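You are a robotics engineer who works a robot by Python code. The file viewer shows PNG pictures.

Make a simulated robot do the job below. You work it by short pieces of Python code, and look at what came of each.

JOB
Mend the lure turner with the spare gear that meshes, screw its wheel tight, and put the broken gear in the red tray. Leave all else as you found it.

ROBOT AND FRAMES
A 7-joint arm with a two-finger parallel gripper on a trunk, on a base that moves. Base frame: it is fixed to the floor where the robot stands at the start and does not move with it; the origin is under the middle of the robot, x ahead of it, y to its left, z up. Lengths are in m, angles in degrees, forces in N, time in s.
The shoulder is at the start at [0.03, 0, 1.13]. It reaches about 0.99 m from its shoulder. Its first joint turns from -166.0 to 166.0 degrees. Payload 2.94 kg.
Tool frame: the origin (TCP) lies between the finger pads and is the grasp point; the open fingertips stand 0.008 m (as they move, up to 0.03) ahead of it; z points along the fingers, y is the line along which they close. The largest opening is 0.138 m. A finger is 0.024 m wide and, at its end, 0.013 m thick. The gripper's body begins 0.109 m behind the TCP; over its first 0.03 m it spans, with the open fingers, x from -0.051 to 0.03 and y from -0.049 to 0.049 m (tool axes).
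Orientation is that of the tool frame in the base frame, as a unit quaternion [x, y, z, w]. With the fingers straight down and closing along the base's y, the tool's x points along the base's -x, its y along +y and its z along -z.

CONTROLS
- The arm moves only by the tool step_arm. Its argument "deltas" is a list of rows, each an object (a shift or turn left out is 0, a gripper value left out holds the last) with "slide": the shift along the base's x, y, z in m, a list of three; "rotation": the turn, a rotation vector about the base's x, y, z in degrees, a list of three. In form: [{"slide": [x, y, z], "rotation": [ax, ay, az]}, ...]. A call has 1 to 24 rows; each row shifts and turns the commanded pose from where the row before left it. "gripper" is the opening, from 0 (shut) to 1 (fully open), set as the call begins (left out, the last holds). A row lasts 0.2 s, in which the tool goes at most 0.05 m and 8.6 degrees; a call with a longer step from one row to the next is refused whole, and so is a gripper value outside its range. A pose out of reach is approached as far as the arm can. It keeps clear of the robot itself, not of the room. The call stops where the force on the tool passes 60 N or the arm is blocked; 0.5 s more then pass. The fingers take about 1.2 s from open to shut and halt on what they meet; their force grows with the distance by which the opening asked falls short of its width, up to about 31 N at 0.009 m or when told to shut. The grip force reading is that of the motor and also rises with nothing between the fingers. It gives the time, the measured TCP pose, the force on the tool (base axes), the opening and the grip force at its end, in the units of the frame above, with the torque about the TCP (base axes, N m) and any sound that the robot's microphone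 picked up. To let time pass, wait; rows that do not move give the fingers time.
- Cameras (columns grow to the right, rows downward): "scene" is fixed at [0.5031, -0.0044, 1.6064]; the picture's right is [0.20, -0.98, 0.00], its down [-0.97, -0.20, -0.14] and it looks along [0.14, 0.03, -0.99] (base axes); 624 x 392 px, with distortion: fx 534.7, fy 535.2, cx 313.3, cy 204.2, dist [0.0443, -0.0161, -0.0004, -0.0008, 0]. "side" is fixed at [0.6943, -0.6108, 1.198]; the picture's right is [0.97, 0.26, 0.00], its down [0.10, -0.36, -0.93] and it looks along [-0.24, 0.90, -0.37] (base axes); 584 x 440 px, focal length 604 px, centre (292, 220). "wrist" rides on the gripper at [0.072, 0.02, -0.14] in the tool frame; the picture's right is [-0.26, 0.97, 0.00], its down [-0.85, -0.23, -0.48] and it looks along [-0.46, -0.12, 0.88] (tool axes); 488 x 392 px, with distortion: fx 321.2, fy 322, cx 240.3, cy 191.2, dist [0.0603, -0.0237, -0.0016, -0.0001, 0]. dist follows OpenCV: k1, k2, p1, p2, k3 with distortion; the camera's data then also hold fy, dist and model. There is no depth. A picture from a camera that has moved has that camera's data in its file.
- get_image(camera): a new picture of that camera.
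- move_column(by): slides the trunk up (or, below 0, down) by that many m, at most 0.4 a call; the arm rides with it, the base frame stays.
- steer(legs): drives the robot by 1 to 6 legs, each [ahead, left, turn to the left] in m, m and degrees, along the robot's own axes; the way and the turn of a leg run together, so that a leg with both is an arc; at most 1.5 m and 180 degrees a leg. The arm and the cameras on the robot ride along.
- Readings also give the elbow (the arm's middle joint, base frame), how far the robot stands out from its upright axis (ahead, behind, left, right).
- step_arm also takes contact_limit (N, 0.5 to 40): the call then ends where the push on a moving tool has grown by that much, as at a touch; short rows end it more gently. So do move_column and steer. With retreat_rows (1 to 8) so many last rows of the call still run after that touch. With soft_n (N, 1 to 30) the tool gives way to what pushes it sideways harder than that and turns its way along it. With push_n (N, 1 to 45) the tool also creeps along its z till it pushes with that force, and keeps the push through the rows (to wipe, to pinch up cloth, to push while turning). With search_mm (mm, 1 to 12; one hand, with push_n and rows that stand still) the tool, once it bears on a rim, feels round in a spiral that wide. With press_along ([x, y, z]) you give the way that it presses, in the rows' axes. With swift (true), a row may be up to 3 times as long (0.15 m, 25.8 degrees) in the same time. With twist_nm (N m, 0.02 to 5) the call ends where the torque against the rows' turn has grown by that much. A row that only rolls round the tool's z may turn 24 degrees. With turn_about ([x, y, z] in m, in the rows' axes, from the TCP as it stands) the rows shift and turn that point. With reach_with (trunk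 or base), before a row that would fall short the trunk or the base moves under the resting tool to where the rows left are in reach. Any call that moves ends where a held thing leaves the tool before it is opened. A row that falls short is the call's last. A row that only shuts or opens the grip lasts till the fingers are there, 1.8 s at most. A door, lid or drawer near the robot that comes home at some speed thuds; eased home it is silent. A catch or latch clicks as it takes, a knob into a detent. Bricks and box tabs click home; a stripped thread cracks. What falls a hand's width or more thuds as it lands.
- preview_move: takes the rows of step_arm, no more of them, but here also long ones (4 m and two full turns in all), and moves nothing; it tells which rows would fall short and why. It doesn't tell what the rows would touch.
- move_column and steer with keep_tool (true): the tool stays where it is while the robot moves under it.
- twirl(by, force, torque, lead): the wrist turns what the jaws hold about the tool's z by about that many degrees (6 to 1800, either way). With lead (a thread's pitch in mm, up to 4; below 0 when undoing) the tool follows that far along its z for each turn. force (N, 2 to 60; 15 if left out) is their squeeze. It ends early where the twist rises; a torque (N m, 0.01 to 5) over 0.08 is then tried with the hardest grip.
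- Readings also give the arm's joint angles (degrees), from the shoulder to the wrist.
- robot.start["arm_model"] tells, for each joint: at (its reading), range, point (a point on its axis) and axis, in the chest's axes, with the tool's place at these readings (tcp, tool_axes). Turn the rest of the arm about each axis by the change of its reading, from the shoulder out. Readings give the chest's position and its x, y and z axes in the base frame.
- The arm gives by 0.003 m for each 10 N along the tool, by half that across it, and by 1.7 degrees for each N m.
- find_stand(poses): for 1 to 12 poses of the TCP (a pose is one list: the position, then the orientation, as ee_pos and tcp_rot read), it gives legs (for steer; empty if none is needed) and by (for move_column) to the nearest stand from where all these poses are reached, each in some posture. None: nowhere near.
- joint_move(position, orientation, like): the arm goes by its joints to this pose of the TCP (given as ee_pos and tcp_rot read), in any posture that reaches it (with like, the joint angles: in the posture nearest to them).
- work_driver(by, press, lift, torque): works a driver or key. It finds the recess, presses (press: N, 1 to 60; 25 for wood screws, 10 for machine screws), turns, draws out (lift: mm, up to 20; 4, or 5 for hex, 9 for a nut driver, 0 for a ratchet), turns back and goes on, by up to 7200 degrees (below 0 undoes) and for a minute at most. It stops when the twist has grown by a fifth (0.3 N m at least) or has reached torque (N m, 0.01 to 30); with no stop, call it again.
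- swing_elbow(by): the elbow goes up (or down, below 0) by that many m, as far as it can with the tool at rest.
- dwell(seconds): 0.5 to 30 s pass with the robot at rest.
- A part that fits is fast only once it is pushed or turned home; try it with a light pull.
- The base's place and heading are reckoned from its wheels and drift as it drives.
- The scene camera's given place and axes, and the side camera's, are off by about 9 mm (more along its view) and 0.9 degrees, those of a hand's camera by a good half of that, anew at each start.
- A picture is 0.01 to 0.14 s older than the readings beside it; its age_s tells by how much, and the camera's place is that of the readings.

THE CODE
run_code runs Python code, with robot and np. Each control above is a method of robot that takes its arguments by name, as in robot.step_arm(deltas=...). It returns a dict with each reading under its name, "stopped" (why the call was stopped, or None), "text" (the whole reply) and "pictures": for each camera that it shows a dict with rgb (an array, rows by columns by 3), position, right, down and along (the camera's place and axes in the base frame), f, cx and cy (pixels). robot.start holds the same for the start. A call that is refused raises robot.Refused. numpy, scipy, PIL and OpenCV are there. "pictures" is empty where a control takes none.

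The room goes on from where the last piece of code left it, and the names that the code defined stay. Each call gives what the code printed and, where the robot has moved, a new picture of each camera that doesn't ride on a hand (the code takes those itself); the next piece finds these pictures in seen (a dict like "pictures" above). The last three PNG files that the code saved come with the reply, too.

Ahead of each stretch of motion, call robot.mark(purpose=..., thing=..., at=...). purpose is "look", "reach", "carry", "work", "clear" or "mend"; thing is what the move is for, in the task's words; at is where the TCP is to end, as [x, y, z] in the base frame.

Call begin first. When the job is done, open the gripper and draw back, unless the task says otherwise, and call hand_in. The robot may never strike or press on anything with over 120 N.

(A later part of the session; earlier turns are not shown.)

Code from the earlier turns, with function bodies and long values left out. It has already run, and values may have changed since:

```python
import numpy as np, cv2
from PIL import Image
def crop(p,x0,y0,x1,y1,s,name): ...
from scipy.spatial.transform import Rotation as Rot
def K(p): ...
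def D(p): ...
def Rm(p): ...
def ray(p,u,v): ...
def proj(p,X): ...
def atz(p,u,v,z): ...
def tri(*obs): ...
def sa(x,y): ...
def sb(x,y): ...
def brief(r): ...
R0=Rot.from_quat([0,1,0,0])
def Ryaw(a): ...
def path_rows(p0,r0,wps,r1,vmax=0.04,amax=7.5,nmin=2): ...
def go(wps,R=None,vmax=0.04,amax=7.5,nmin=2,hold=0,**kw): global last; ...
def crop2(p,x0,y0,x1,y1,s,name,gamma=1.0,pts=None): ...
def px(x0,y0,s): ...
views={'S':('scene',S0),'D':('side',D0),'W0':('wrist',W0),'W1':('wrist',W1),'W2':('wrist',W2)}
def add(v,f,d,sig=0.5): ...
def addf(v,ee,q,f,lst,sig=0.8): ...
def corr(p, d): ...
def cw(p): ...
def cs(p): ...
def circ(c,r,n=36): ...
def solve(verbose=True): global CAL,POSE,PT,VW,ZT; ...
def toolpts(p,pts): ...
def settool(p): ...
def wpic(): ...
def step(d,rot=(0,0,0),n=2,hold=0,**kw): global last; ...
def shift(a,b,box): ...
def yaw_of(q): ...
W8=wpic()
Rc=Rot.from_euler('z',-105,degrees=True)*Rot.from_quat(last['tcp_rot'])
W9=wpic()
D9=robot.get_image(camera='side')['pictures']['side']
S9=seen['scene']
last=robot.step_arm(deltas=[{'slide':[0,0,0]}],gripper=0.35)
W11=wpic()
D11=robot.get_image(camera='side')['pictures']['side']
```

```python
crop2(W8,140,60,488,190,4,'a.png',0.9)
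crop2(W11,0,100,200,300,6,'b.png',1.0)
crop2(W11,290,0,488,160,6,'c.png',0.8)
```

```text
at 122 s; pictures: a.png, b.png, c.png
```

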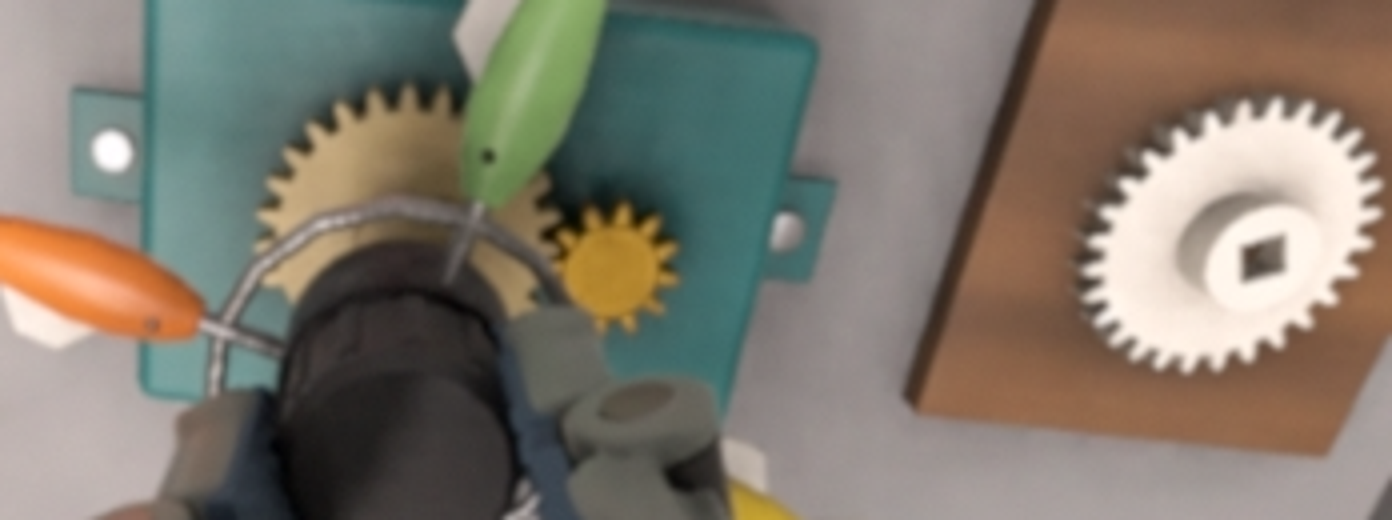

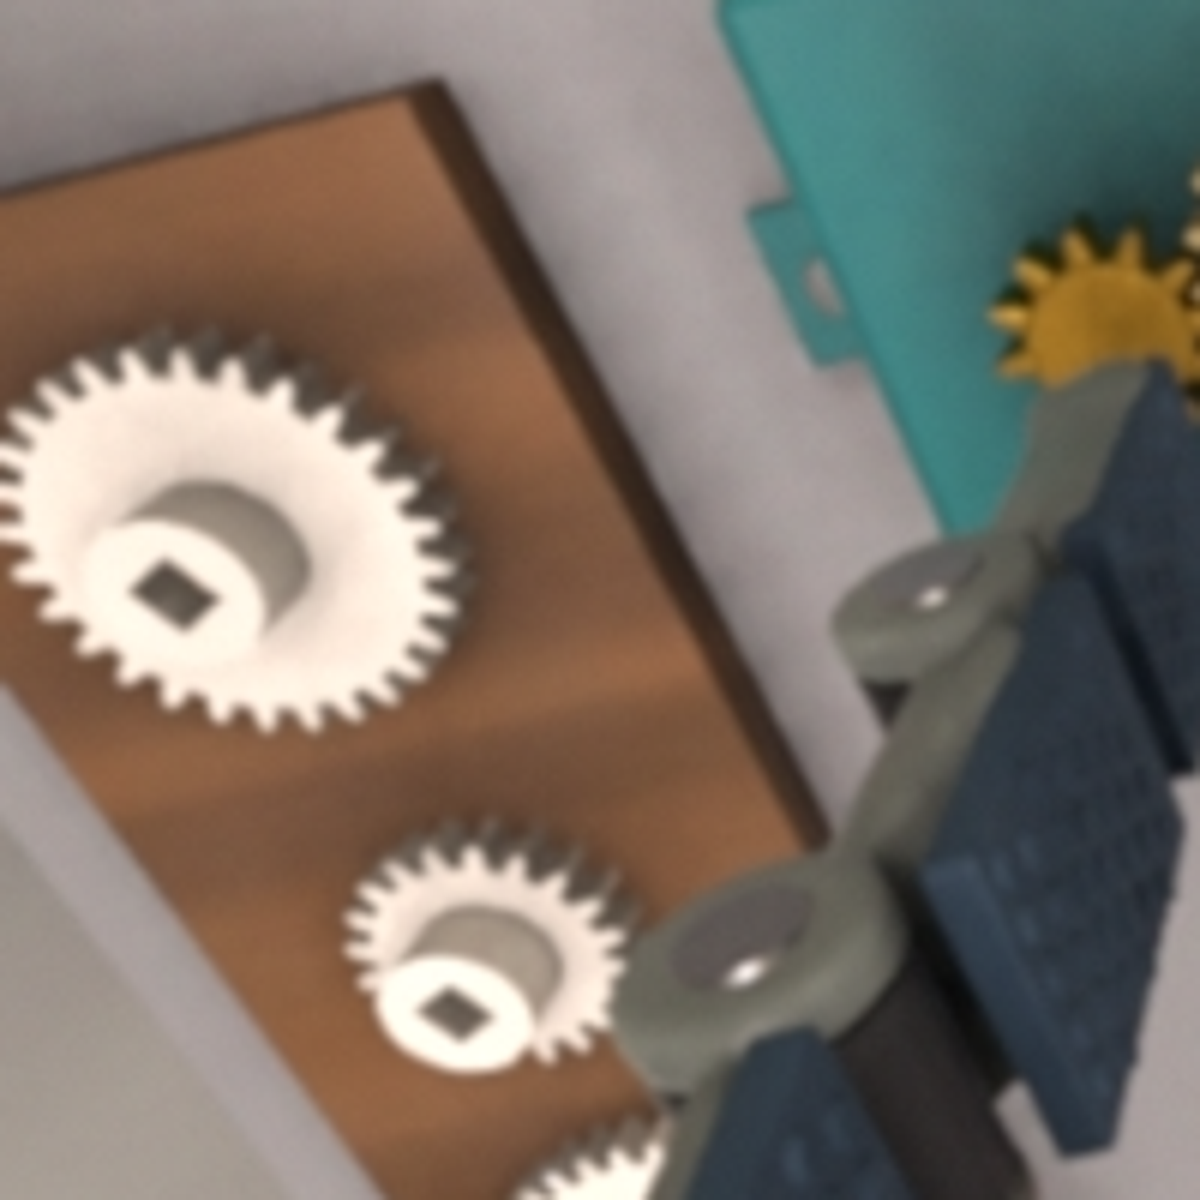

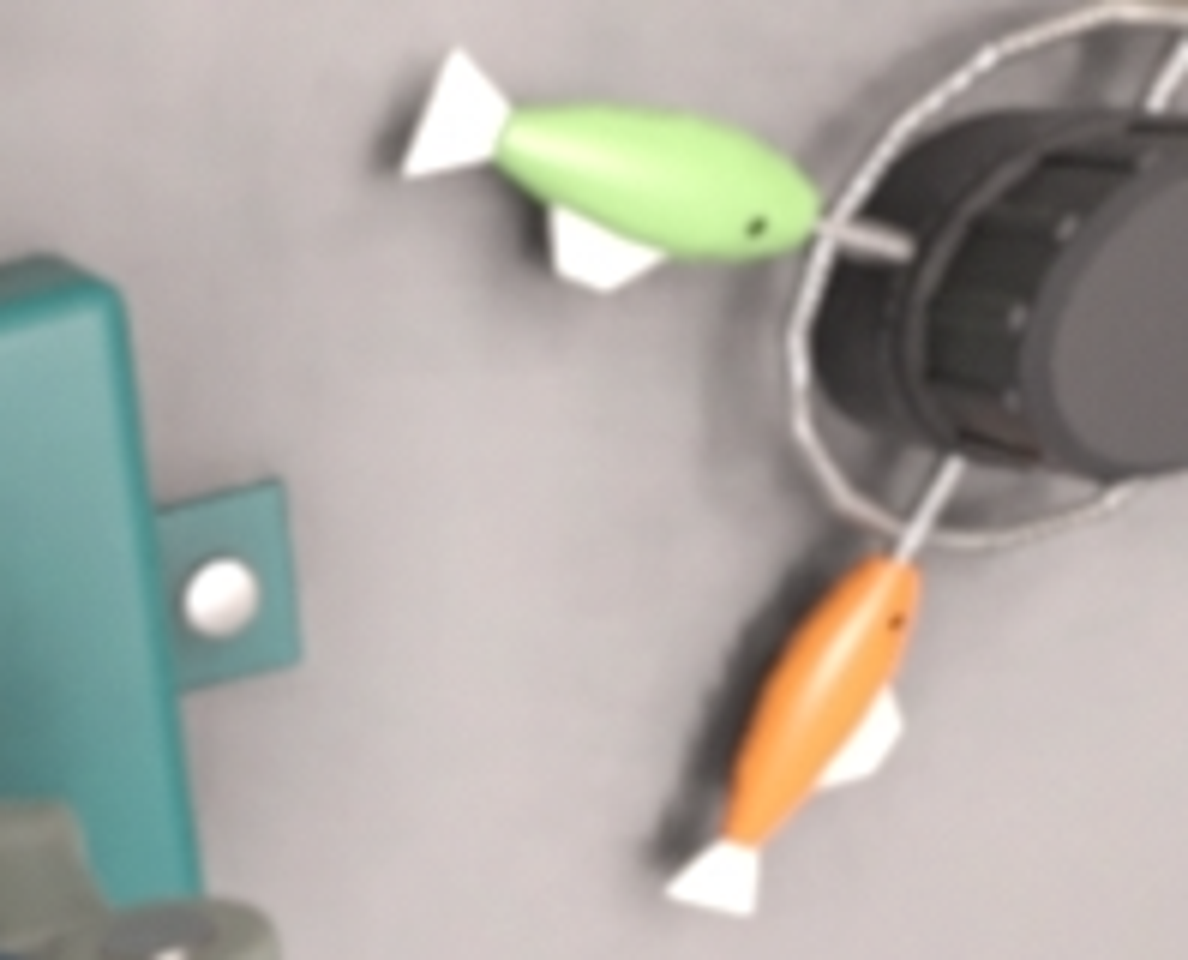

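```python
views['W8']=('wrist',W8);views['W11']=('wrist',W11)
add('W8',px(140,60,4),dict(scL=(112,150),pin=(614,268),hM=(1263,258),bNL=(917,411),bNR=(1328,457)))
add('W11',px(0,100,6),dict(hM=(174,595),hS=(456,1013),bNL=(407,96)))
add('W11',px(290,0,6),dict(scL=(221,597)))
add('W11',px(170,70,7),dict(hubB=(510,555),tip=(511,632),crack=(643,297)))
add('D',px(400,290,14),dict(hubB=(485,283),tip=(497,128),crack=(256,298)))
add('S',px(290,120,16),dict(hubB=(409,380),tip=(406,338)),.35)
solve()
def rect(p,c,z,half,res=0.0001,gamma=1.0):
    # top-down: picture right = +x, up = +y
    n=int(2*half/res);g=(np.arange(n)-(n-1)/2)*res
    X,Y=np.meshgrid(c[0]+g,c[1]-g)
    Yc=(np.c_[X.ravel(),Y.ravel(),np.full(X.size,z)]-p['position'])@Rm(p).T
    x=Yc[:,0]/Yc[:,2];y=Yc[:,1]/Yc[:,2];k1,k2,p1,p2,k3=D(p);r2=x*x+y*y;f=1+k1*r2+k2*r2*r2
    u=(x*f+2*p1*x*y+p2*(r2+2*x*x))*p['f']+p['cx'];v=(y*f+p1*(r2+2*y*y)+2*p2*x*y)*p.get('fy',p['f'])+p['cy']
    return cv2.remap(p['rgb'],u.reshape(n,n).astype(np.float32),v.reshape(n,n).astype(np.float32),cv2.INTER_CUBIC)
def cross(im):
    im=im.copy();n=im.shape[0]//2;cv2.drawMarker(im,(n,n),(255,0,255),cv2.MARKER_CROSS,14,1);return im
a=np.hstack([cross(rect(VW['W11'],PT['hubB'],PT['crack'][2],0.036)),cross(rect(VW['W8'],PT['hM'],PT['hM'][2]-(PT['hubB'][2]-PT['crack'][2]),0.036))])
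Image.fromarray(a).save('a.png')
b=np.hstack([cross(rect(VW['W11'],PT['hubB'],PT['hubB'][2],0.014,0.00008))]+[cross(rect(VW[k],PT['hM'],PT['hM'][2],0.014,0.00008)) for k in('W8','W11','W2')])
Image.fromarray(b).save('b.png')
```

```text
cost 32.15489562943497 hw 0.011459896313203414 {'z138': np.float64(0.007700912573177182), 'z50': np.float64(0.02692957554051166), 'z58': np.float64(0.027441179956616907)}
scene [-0.0063  0.0031  0.0112] [ 0.1685 -0.7714  0.8677]
side [-0.0026 -0.0028  0.007 ] [ 0.1611  0.1865 -0.1235]
wrist [-0.0001 -0.0025  0.0087] [-0.1587  0.0421 -0.0464]
bFL [ 0.917  -0.0477  0.7817]
bFR [ 0.9335 -0.1451  0.7805]
bNL [ 0.6739 -0.0827  0.7791]
bNR [ 0.6881 -0.1801  0.7803]
crack [0.6747 0.0625 0.8226]
eGf [0.723  0.0282 0.8544]
eGn [0.6634 0.0681 0.8552]
eO [0.7133 0.0783 0.8541]
eY [0.6732 0.0185 0.8545]
hL [ 0.883  -0.1025  0.8006]
hM [ 0.7298 -0.1247  0.8006]
hS [ 0.8036 -0.1139  0.8006]
hubB [0.6934 0.0484 0.8346]
knob [0.6939 0.0489 0.8756]
pin [0.6992 0.0084 0.8218]
scL [0.6837 0.1142 0.7748]
scR [ 0.7054 -0.0372  0.7734]
tip [0.6938 0.0483 0.8501]
W0 [ 0.4071 -0.1485  1.0031] [-0.1235 -0.0084  0.0666]
W1 [ 0.5967 -0.1491  1.0022] [-0.0226  0.     -0.0813]
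W2 [0.6995 0.0332 0.9419] [-0.1847  0.1812 -0.3032]
W3 [0.6941 0.0485 0.9079] [0.1588 0.0929 0.4041]
W8 [0.692  0.0479 0.9361] [   0.4827    0.8719 -149.8978]
W11 [0.6921 0.047  0.8938] [ 0.1425 -0.1551  8.88  ]
  big D knob [1.0365 0.0195]
  big W2 bFL [0.1425 1.7971]
  big W2 hL [-0.2861 -1.156 ]
  big D z58 [-1.3461 -0.4844]
  big W3 z50 [-1.5336  0.8186]
  big D z50 [-1.5216 -0.9935]
at 122 s; pictures: a.png, b.png
```

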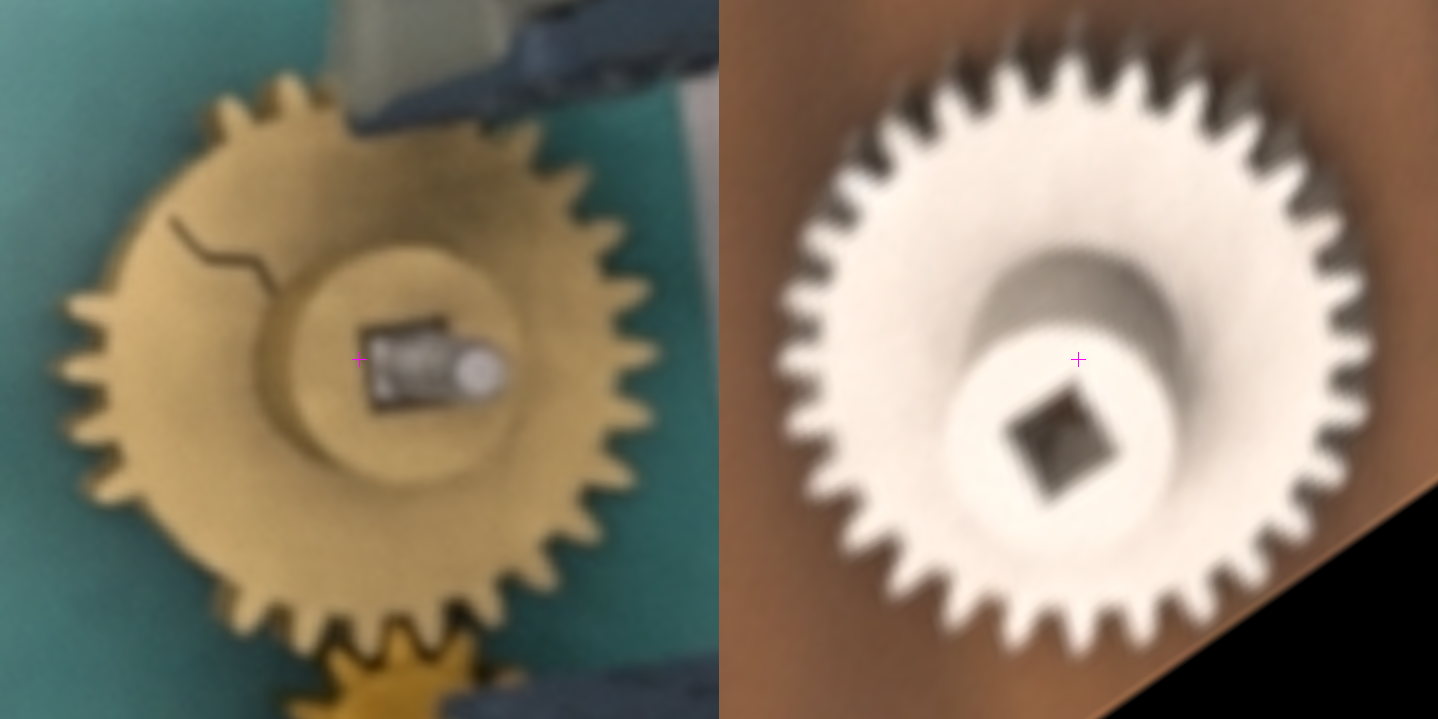

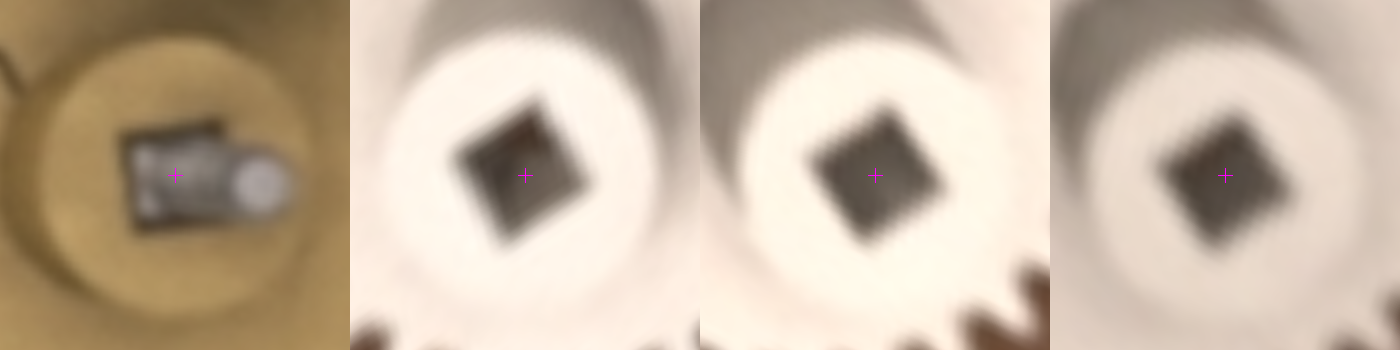

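```python
SH=0.5*(PT['hubB'][:2]+PT['tip'][:2]);print(SH)
d=np.r_[SH,0.8543]-POSE['W11'][0];print(d)
robot.mark(purpose='reach',thing='broken gear',at=[float(SH[0]),float(SH[1]),0.8543])
step(d,rot=(-0.14,0.15,0),n=4,gripper=0.27)
W12=wpic()
last=robot.step_arm(deltas=[{'slide':[0,0,0]}],gripper=0.0);brief(last)
W13=wpic();D13=robot.get_image(camera='side')['pictures']['side']
print(W12['ee'],W13['ee'])
crop2(D13,380,260,490,360,8,'b.png',0.7);crop2(W13,140,60,340,260,5,'a.png',0.9)
```

```text
[0.6936 0.0484]
[ 0.0016  0.0014 -0.0395]
stopped None | time_s 123.1 | ee_pos [0.693, 0.0491, 0.8545] | tcp_rot [-0.078, 0.997, 0.0, 0.001] | ft_force [1.1, 0.5, -0.4] | ft_torque [-0.02, -0.01, 0.01] | gripper_width 0.037 | finger_force 0.1 | joint angles [1.0, 38.0, 9.0, 107.5, -9.6, 35.0, 5.0] | 
stopped None | time_s 123.8 | ee_pos [0.6929, 0.049, 0.8544] | tcp_rot [-0.078, 0.997, 0.0, 0.001] | ft_force [0.2, -0.2, -0.3] | ft_torque [0.02, 0.02, 0.02] | gripper_width 0.0218 | finger_force 30.1 | joint angles [1.0, 38.1, 9.0, 107.5, -9.6, 35.0, 5.0] | 
[0.6941 0.0496 0.8535] [0.6941 0.0495 0.8534]
at 124 s; pictures: scene, side, b.png, a.png
```

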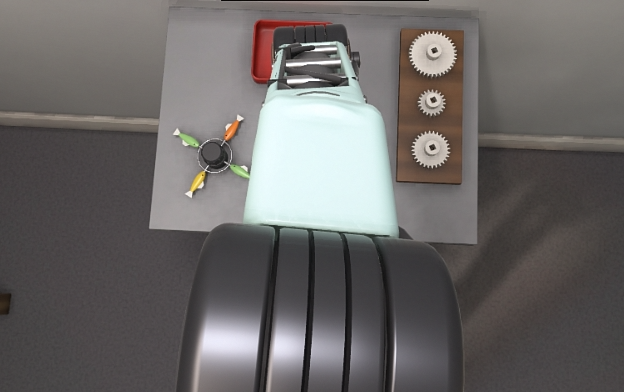

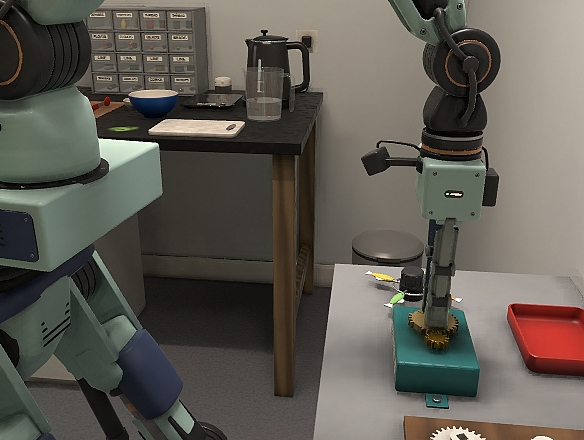

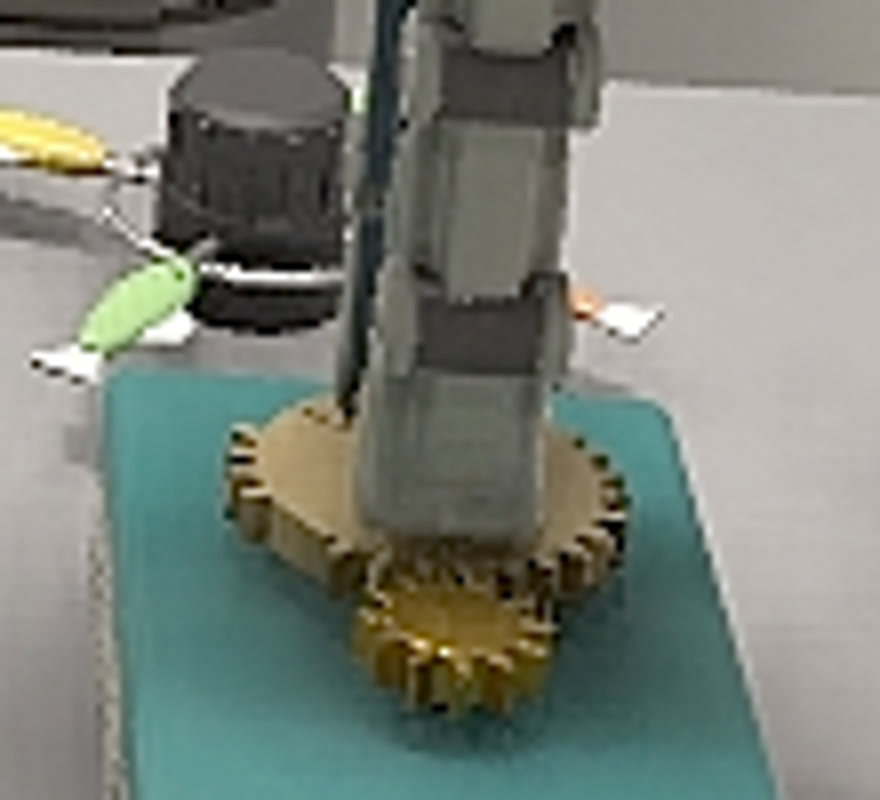

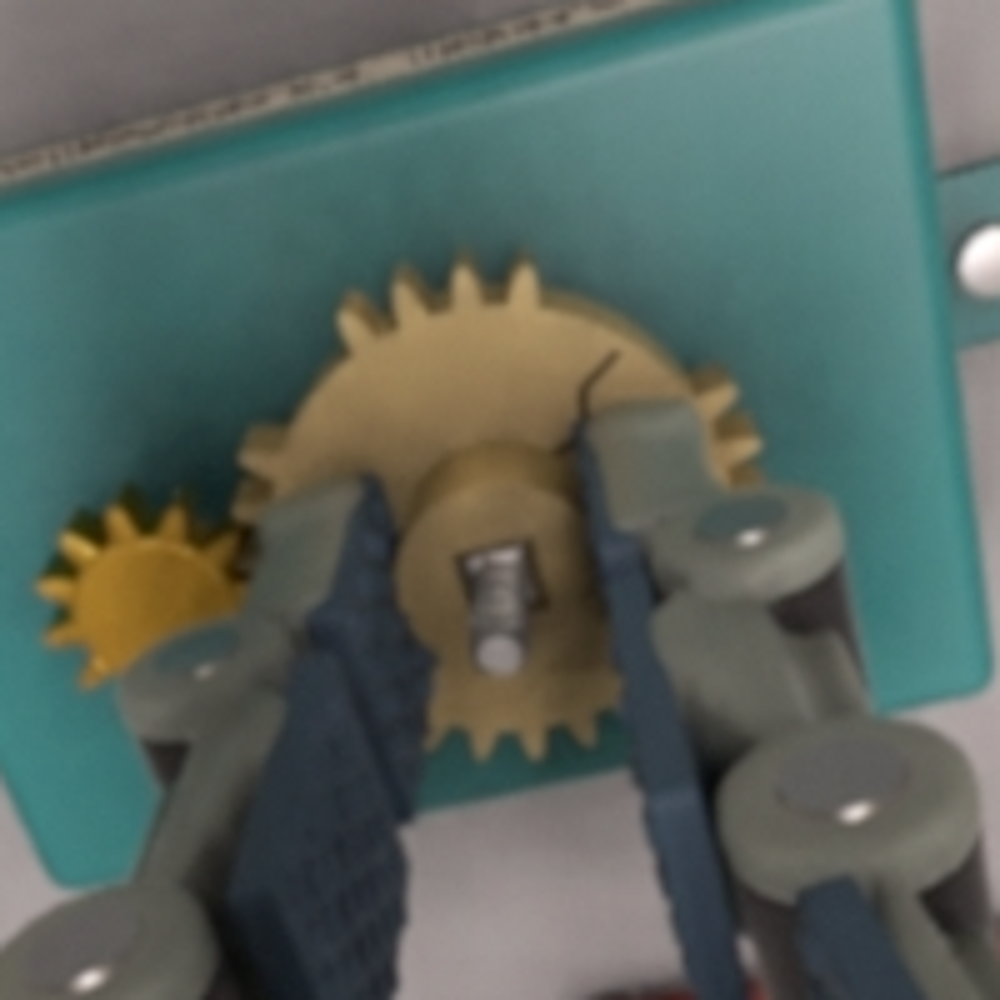

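```python
Sc=VW['S']
tr=[atz(Sc,*px(240,10,5)(x,y),0.795) for x,y in((72,50),(480,65),(462,365),(55,348))];print(tr);TRAY=np.mean(tr,0);print(TRAY)
robot.mark(purpose='carry',thing='broken gear',at=[float(TRAY[0]),float(TRAY[1]),0.813])
rows=[{'slide':[0,0,z]} for z in(0.004,0.007,0.010,0.012,0.010,0.005)]
last=robot.step_arm(deltas=rows,contact_limit=15);brief(last)
W14=wpic();D14=robot.get_image(camera='side')['pictures']['side']
print(W14['ee'])
crop2(D14,380,250,490,360,8,'b.png',0.7);crop2(W14,140,60,340,260,5,'a.png',0.9)
```

```text
[array([0.8825, 0.184 , 0.795 ]), array([0.9015, 0.0562, 0.795 ]), array([0.8039, 0.0435, 0.795 ]), array([0.7856, 0.1693, 0.795 ])]
[0.8434 0.1133 0.795 ]
stopped None | time_s 126.1 | ee_pos [0.6929, 0.0503, 0.9023] | tcp_rot [-0.077, 0.997, 0.0, 0.002] | ft_force [0.1, 0.6, -0.3] | ft_torque [0.01, 0.03, -0.03] | gripper_width 0.0218 | finger_force 31.1 | joint angles [2.0, 32.5, 10.1, 107.1, -8.2, 40.9, 3.8] | 
[0.6929 0.0485 0.9007]
at 126 s; pictures: scene, side, b.png, a.png
```

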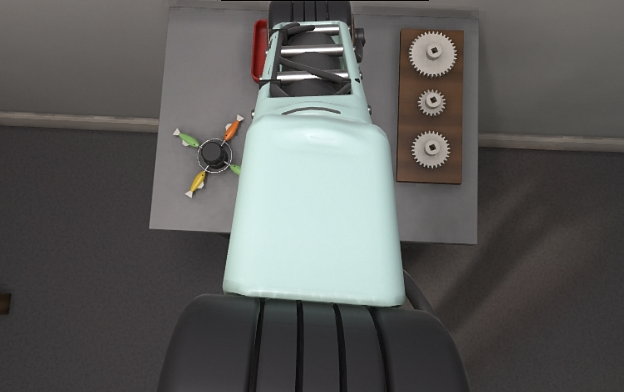

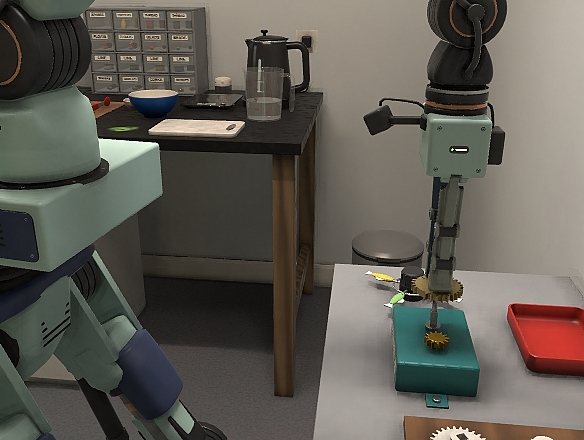

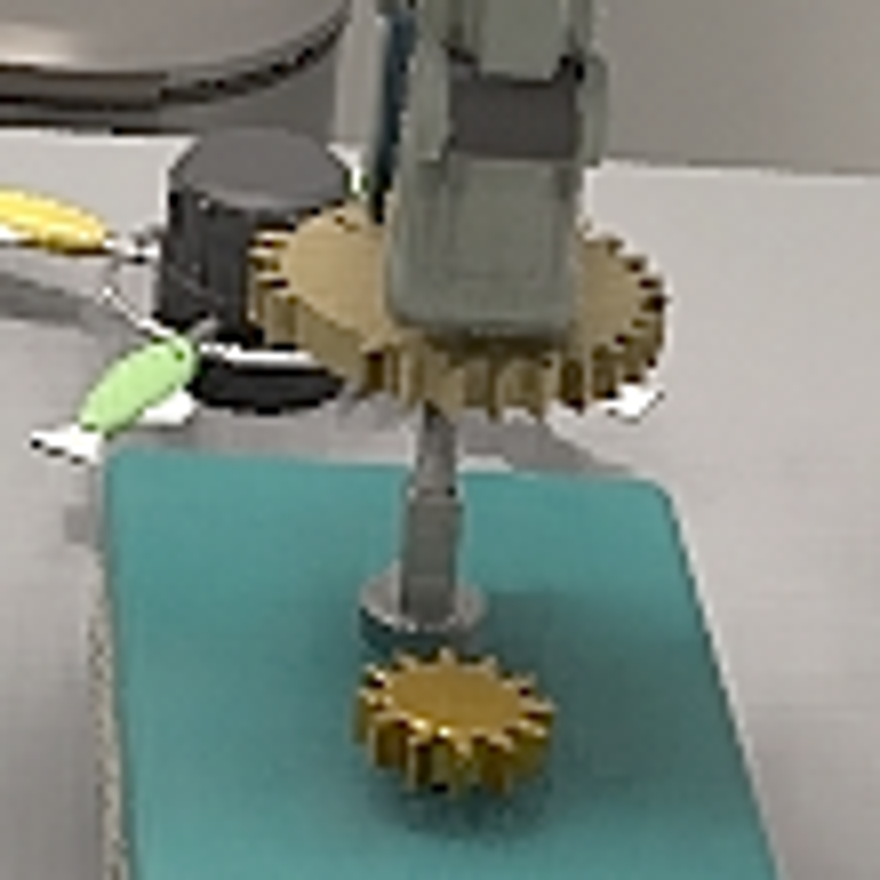

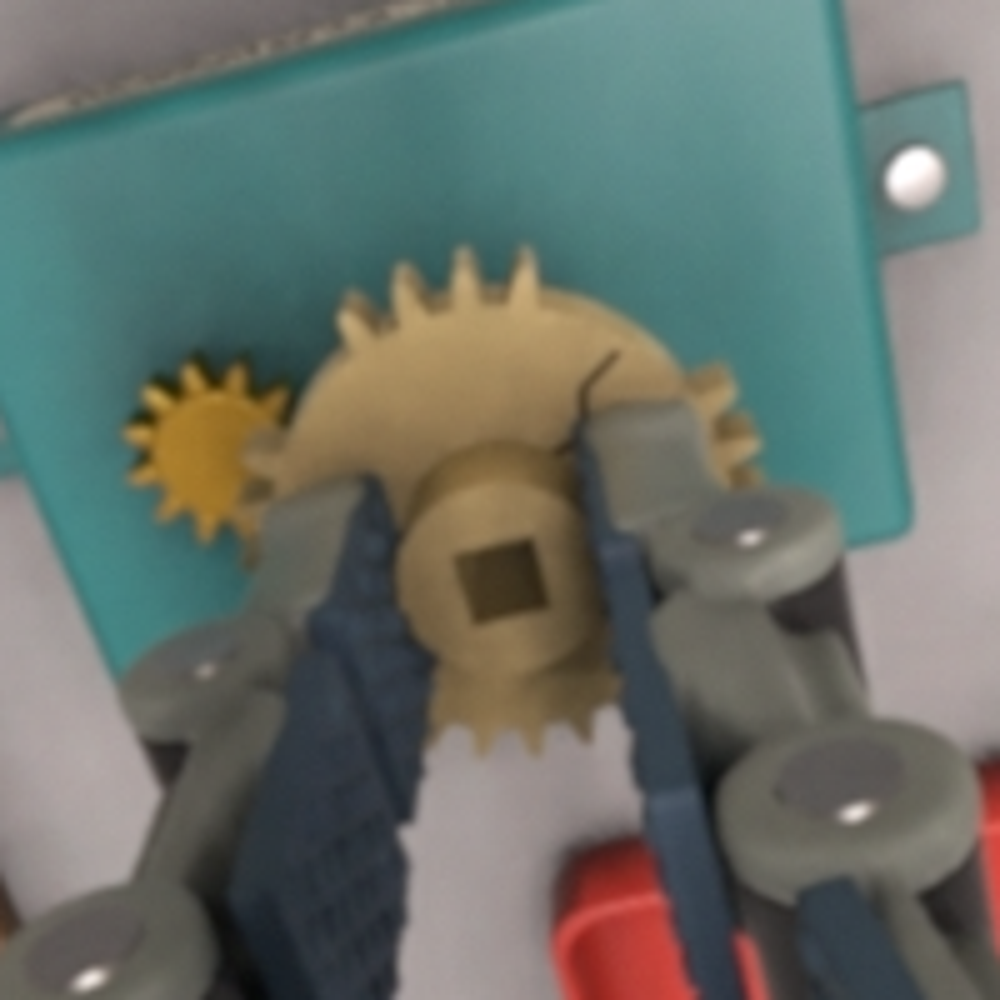

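```python
go([[0.76,0.077,0.905],[0.843,0.113,0.885],[0.843,0.113,0.824]],Ryaw(9))
step([0,0,-0.018],n=4,contact_limit=3)
W15=wpic();D15=robot.get_image(camera='side')['pictures']['side']
crop2(D15,470,260,584,390,7,'b.png',0.7);crop2(W15,0,0,488,392,2,'a.png',0.9)
```

```text
stopped None | time_s 128.0 | ee_pos [0.8434, 0.1127, 0.825] | tcp_rot [-0.081, 0.997, -0.001, -0.003] | ft_force [0.4, 0.4, -0.3] | ft_torque [0.01, -0.02, -0.01] | gripper_width 0.0218 | finger_force 30.5 | joint angles [-5.9, 61.5, 8.7, 64.7, -9.3, 54.9, 6.0] | 
stopped stopped in row 4: the force on the tool changed by as much as was asked; the commanded pose now lies on the row's line, as far along as the tool got | time_s 129.3 | ee_pos [0.8442, 0.1109, 0.8132] | tcp_rot [-0.081, 0.997, -0.001, -0.003] | ft_force [-0.4, -0.1, 0.7] | ft_torque [-0.02, 0.01, -0.02] | gripper_width 0.0218 | finger_force 30.9 | joint angles [-5.9, 62.7, 8.5, 64.4, -9.3, 53.9, 5.9] | 
  > stopped in row 4: the force on the tool changed by as much as was asked; the commanded pose now lies on the row's line, as far along as the tool got
at 129 s; pictures: scene, side, b.png, a.png
```

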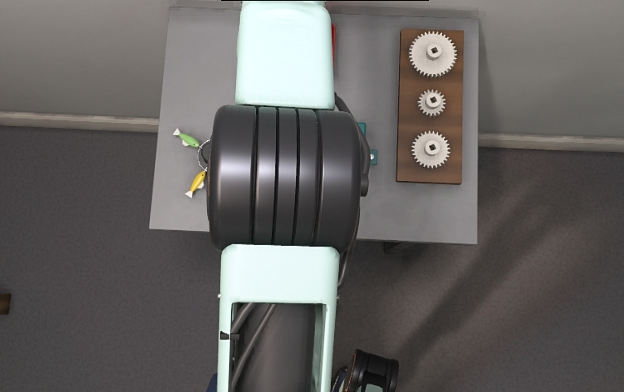

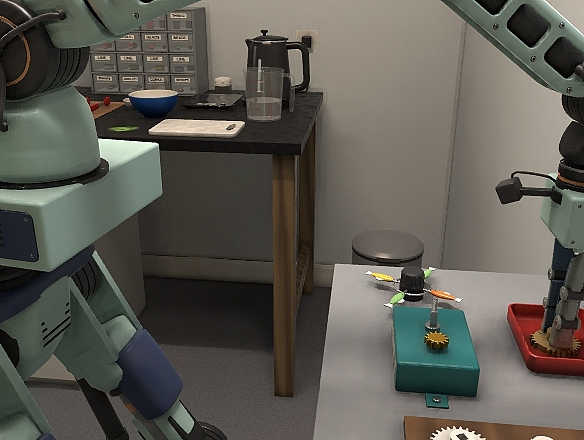

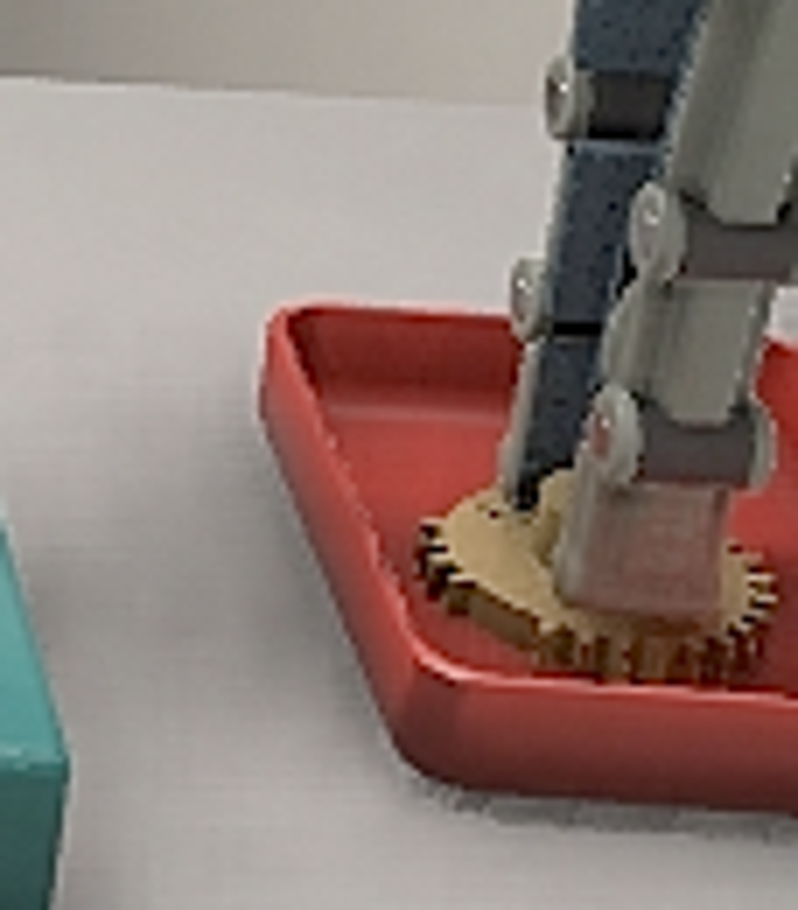

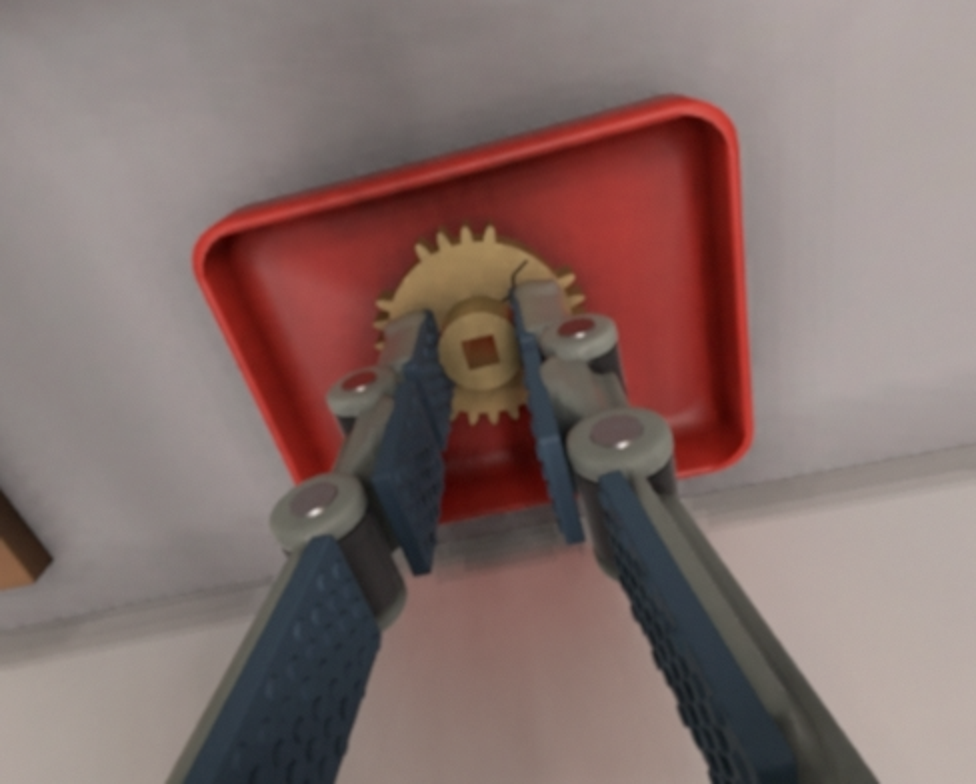

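```python
robot.mark(purpose='clear',thing='broken gear',at=[0.843,0.112,0.85])
last=robot.step_arm(deltas=[{'slide':[0,0,0]}],gripper=0.3);brief(last)
robot.mark(purpose='reach',thing='spare gear that meshes',at=[0.7298,-0.1247,0.820])
go([[0.843,0.112,0.875],[0.7298,-0.1247,0.875],[0.7298,-0.1247,0.842]],Ryaw(35),gripper=0.3)
W16=wpic();D16=robot.get_image(camera='side')['pictures']['side']
print(W16['ee'],yaw_of(W16['q']))
crop2(W16,0,0,488,392,2,'a.png',1.0)
Image.fromarray(np.hstack([cross(rect(cw(W16),PT['hM'],PT['hM'][2],0.036)),cross(rect(cw(W16),PT['hM'],PT['hM'][2]-0.012,0.036))])).save('b.png')
```

```text
stopped None | time_s 129.9 | ee_pos [0.8441, 0.1109, 0.8131] | tcp_rot [-0.081, 0.997, -0.001, -0.003] | ft_force [0.2, -0.2, -1.2] | ft_torque [0.0, -0.01, 0.02] | gripper_width 0.0416 | finger_force 0.1 | joint angles [-5.9, 62.7, 8.5, 64.4, -9.3, 53.9, 5.9] | 
stopped None | time_s 132.6 | ee_pos [0.7297, -0.1236, 0.8409] | tcp_rot [-0.301, 0.953, 0.0, 0.001] | ft_force [-0.3, -0.7, -0.2] | ft_torque [-0.03, 0.01, 0.02] | gripper_width 0.0416 | finger_force 0.1 | joint angles [23.4, 45.3, 13.5, 96.4, -14.8, 40.0, -37.7] | 
[ 0.7302 -0.125   0.8403] 35.17722058639821
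at 133 s; pictures: scene, side, a.png, b.png
```

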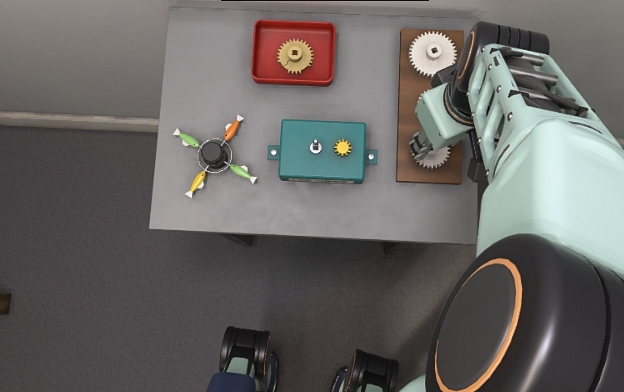

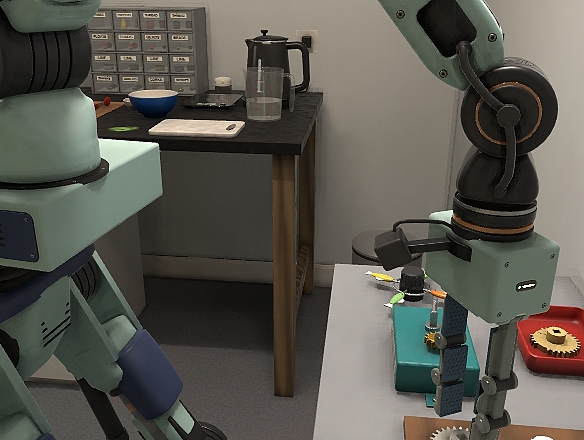

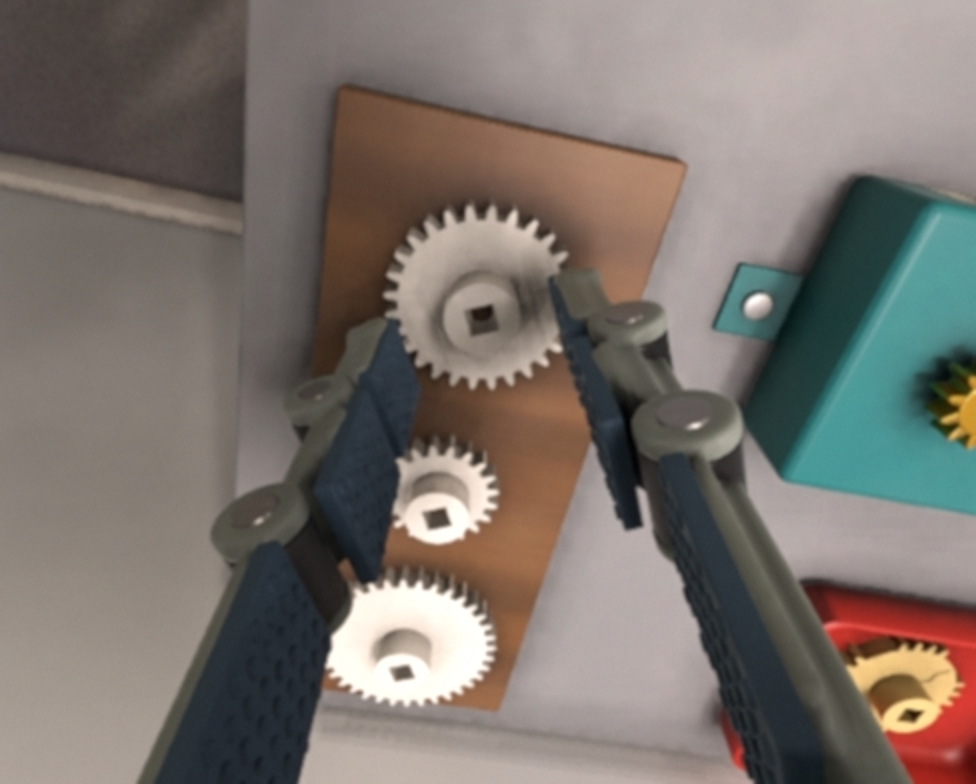

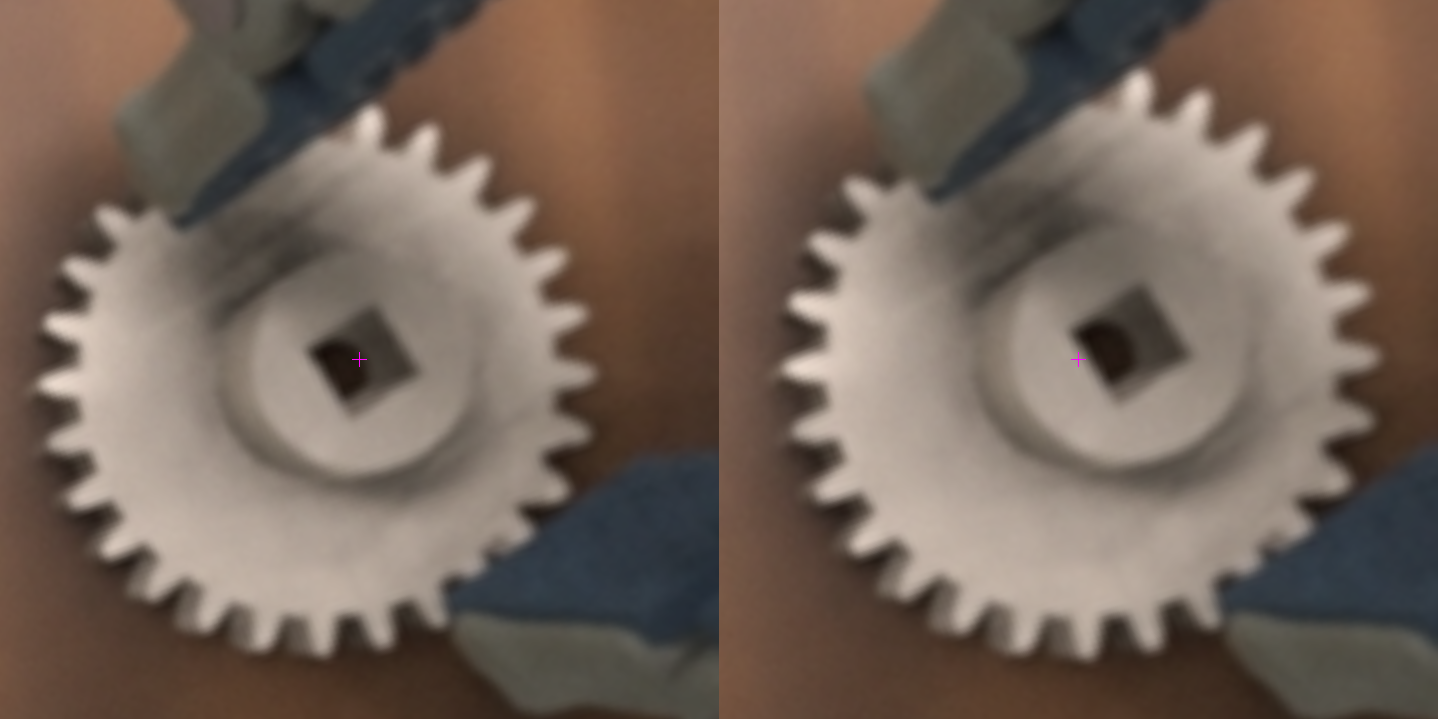

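```python
S16=seen['scene']
step([0,0,-0.0205],n=3,gripper=0.27)
last=robot.step_arm(deltas=[{'slide':[0,0,0]}],gripper=0.0);brief(last)
W17=wpic()
robot.mark(purpose='carry',thing='spare gear that meshes',at=[float(SH[0]),float(SH[1]),0.8543])
rows=[{'slide':[0,0,z]} for z in(0.004,0.008,0.012)]
last=robot.step_arm(deltas=rows,contact_limit=15);brief(last)
W18=wpic()
print(W17['ee'],W18['ee'])
crop2(W18,140,60,340,260,5,'a.png',0.9)
crop2(S16,290,120,360,170,16,'b.png',1.0)
```

```text
stopped None | time_s 133.5 | ee_pos [0.7306, -0.1221, 0.8205] | tcp_rot [-0.301, 0.953, 0.0, 0.001] | ft_force [0.7, -0.1, 0.3] | ft_torque [0.0, -0.02, 0.02] | gripper_width 0.0375 | finger_force 0.0 | joint angles [22.8, 47.6, 12.8, 96.2, -15.3, 37.8, -37.2] | 
stopped None | time_s 134.3 | ee_pos [0.7288, -0.1236, 0.8196] | tcp_rot [-0.301, 0.953, 0.0, 0.001] | ft_force [0.5, -0.2, 0.1] | ft_torque [0.01, 0.01, 0.01] | gripper_width 0.0221 | finger_force 30.4 | joint angles [22.9, 47.5, 12.8, 96.4, -15.4, 37.7, -37.2] | 
stopped None | time_s 135.7 | ee_pos [0.7292, -0.123, 0.8448] | tcp_rot [-0.302, 0.953, 0.001, 0.001] | ft_force [0.4, -0.6, -0.7] | ft_torque [0.04, 0.0, -0.03] | gripper_width 0.0221 | finger_force 30.6 | joint angles [23.4, 44.8, 13.5, 96.6, -14.7, 40.3, -37.7] | 
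[ 0.7295 -0.1244  0.82  ] [ 0.7296 -0.1241  0.8447]
at 136 s; pictures: scene, side, a.png, b.png
```

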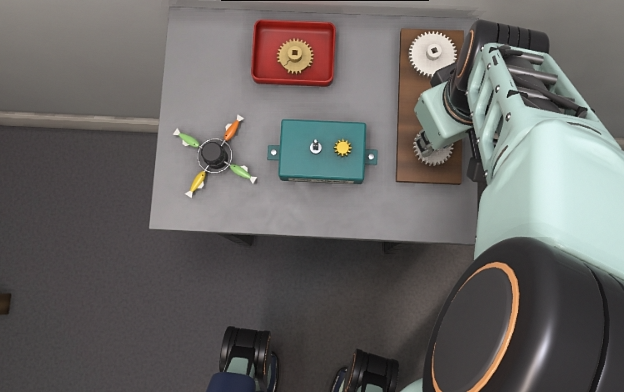

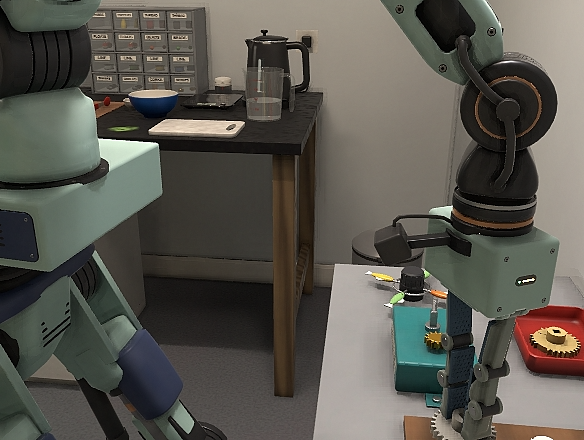

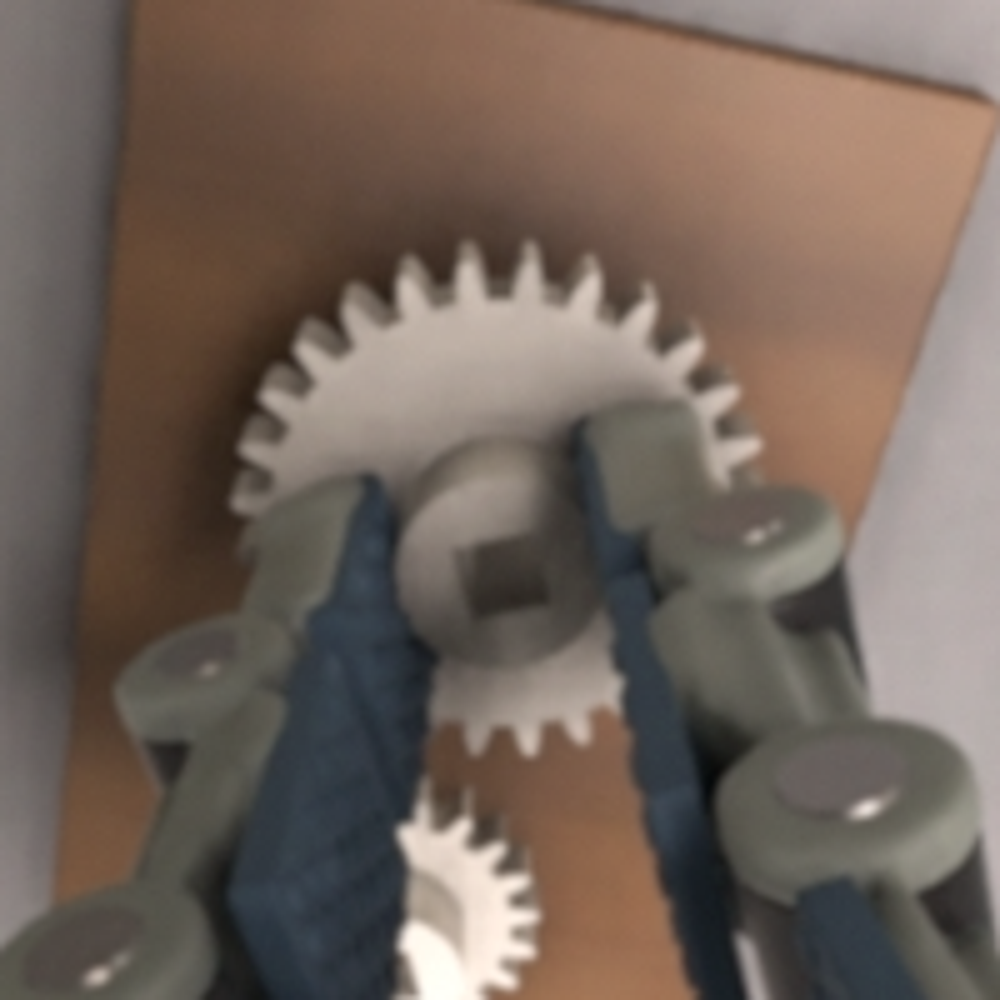

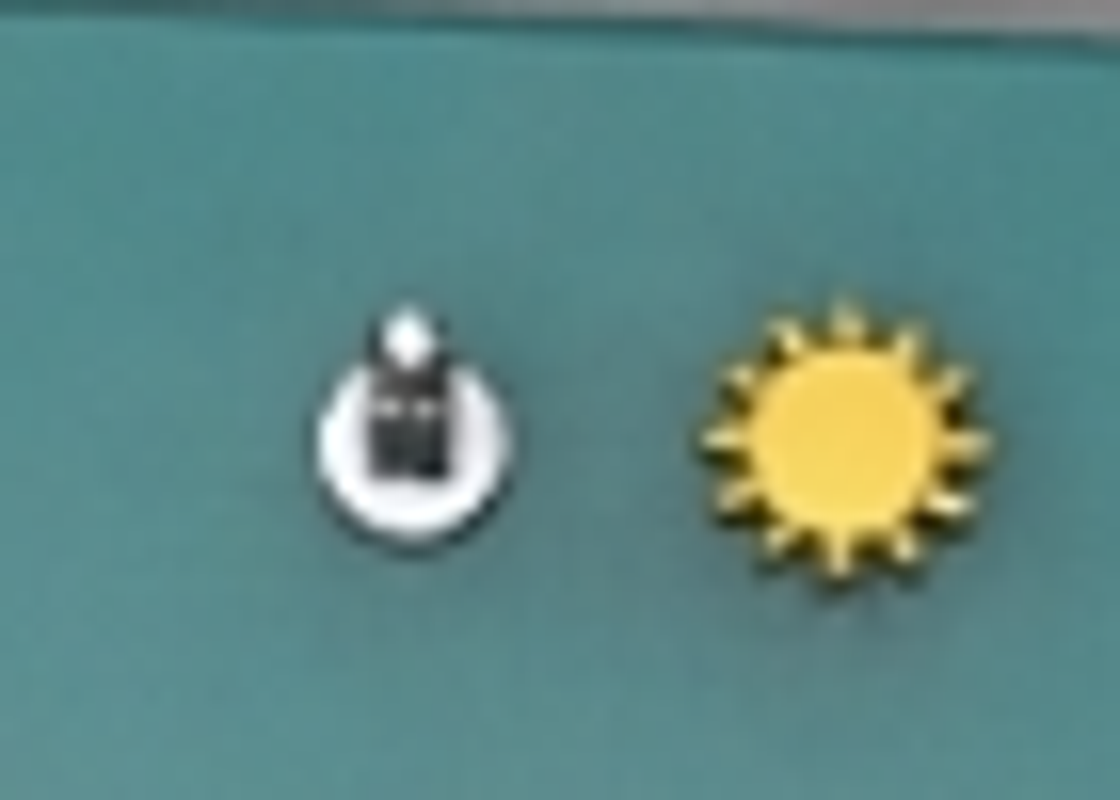

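```python
last['ee_pos']=list(0.5*(np.array(last['ee_pos'])+W18['ee']));last['tcp_rot']=list(W18['q'])
go([[0.727,-0.112,0.905],[0.6936,0.0484,0.91],[0.6936,0.0487,0.8975]],Ryaw(10.25),vmax=0.035,hold=1)
W19=wpic();D19=robot.get_image(camera='side')['pictures']['side']
print(W19['ee'],(Rot.from_quat(W19['q'])*R0.inv()).as_rotvec(degrees=True))
print(W14['ee'],(Rot.from_quat(W14['q'])*R0.inv()).as_rotvec(degrees=True))
crop2(D19,380,250,490,360,8,'b.png',0.7);crop2(W19,140,60,340,260,5,'a.png',0.9)
```

```text
stopped None | time_s 137.8 | ee_pos [0.6928, 0.0504, 0.8971] | tcp_rot [-0.087, 0.996, -0.001, 0.001] | ft_force [-1.2, -0.3, -0.3] | ft_torque [0.0, -0.01, 0.0] | gripper_width 0.0221 | finger_force 31.0 | joint angles [1.3, 32.9, 9.5, 107.2, -8.0, 40.4, 2.6] | 
[0.6939 0.0486 0.8965] [-0.0465 -0.0518 10.125 ]
[0.6929 0.0485 0.9007] [ 0.0363 -0.1672  8.8895]
at 138 s; pictures: scene, side, b.png, a.png
```

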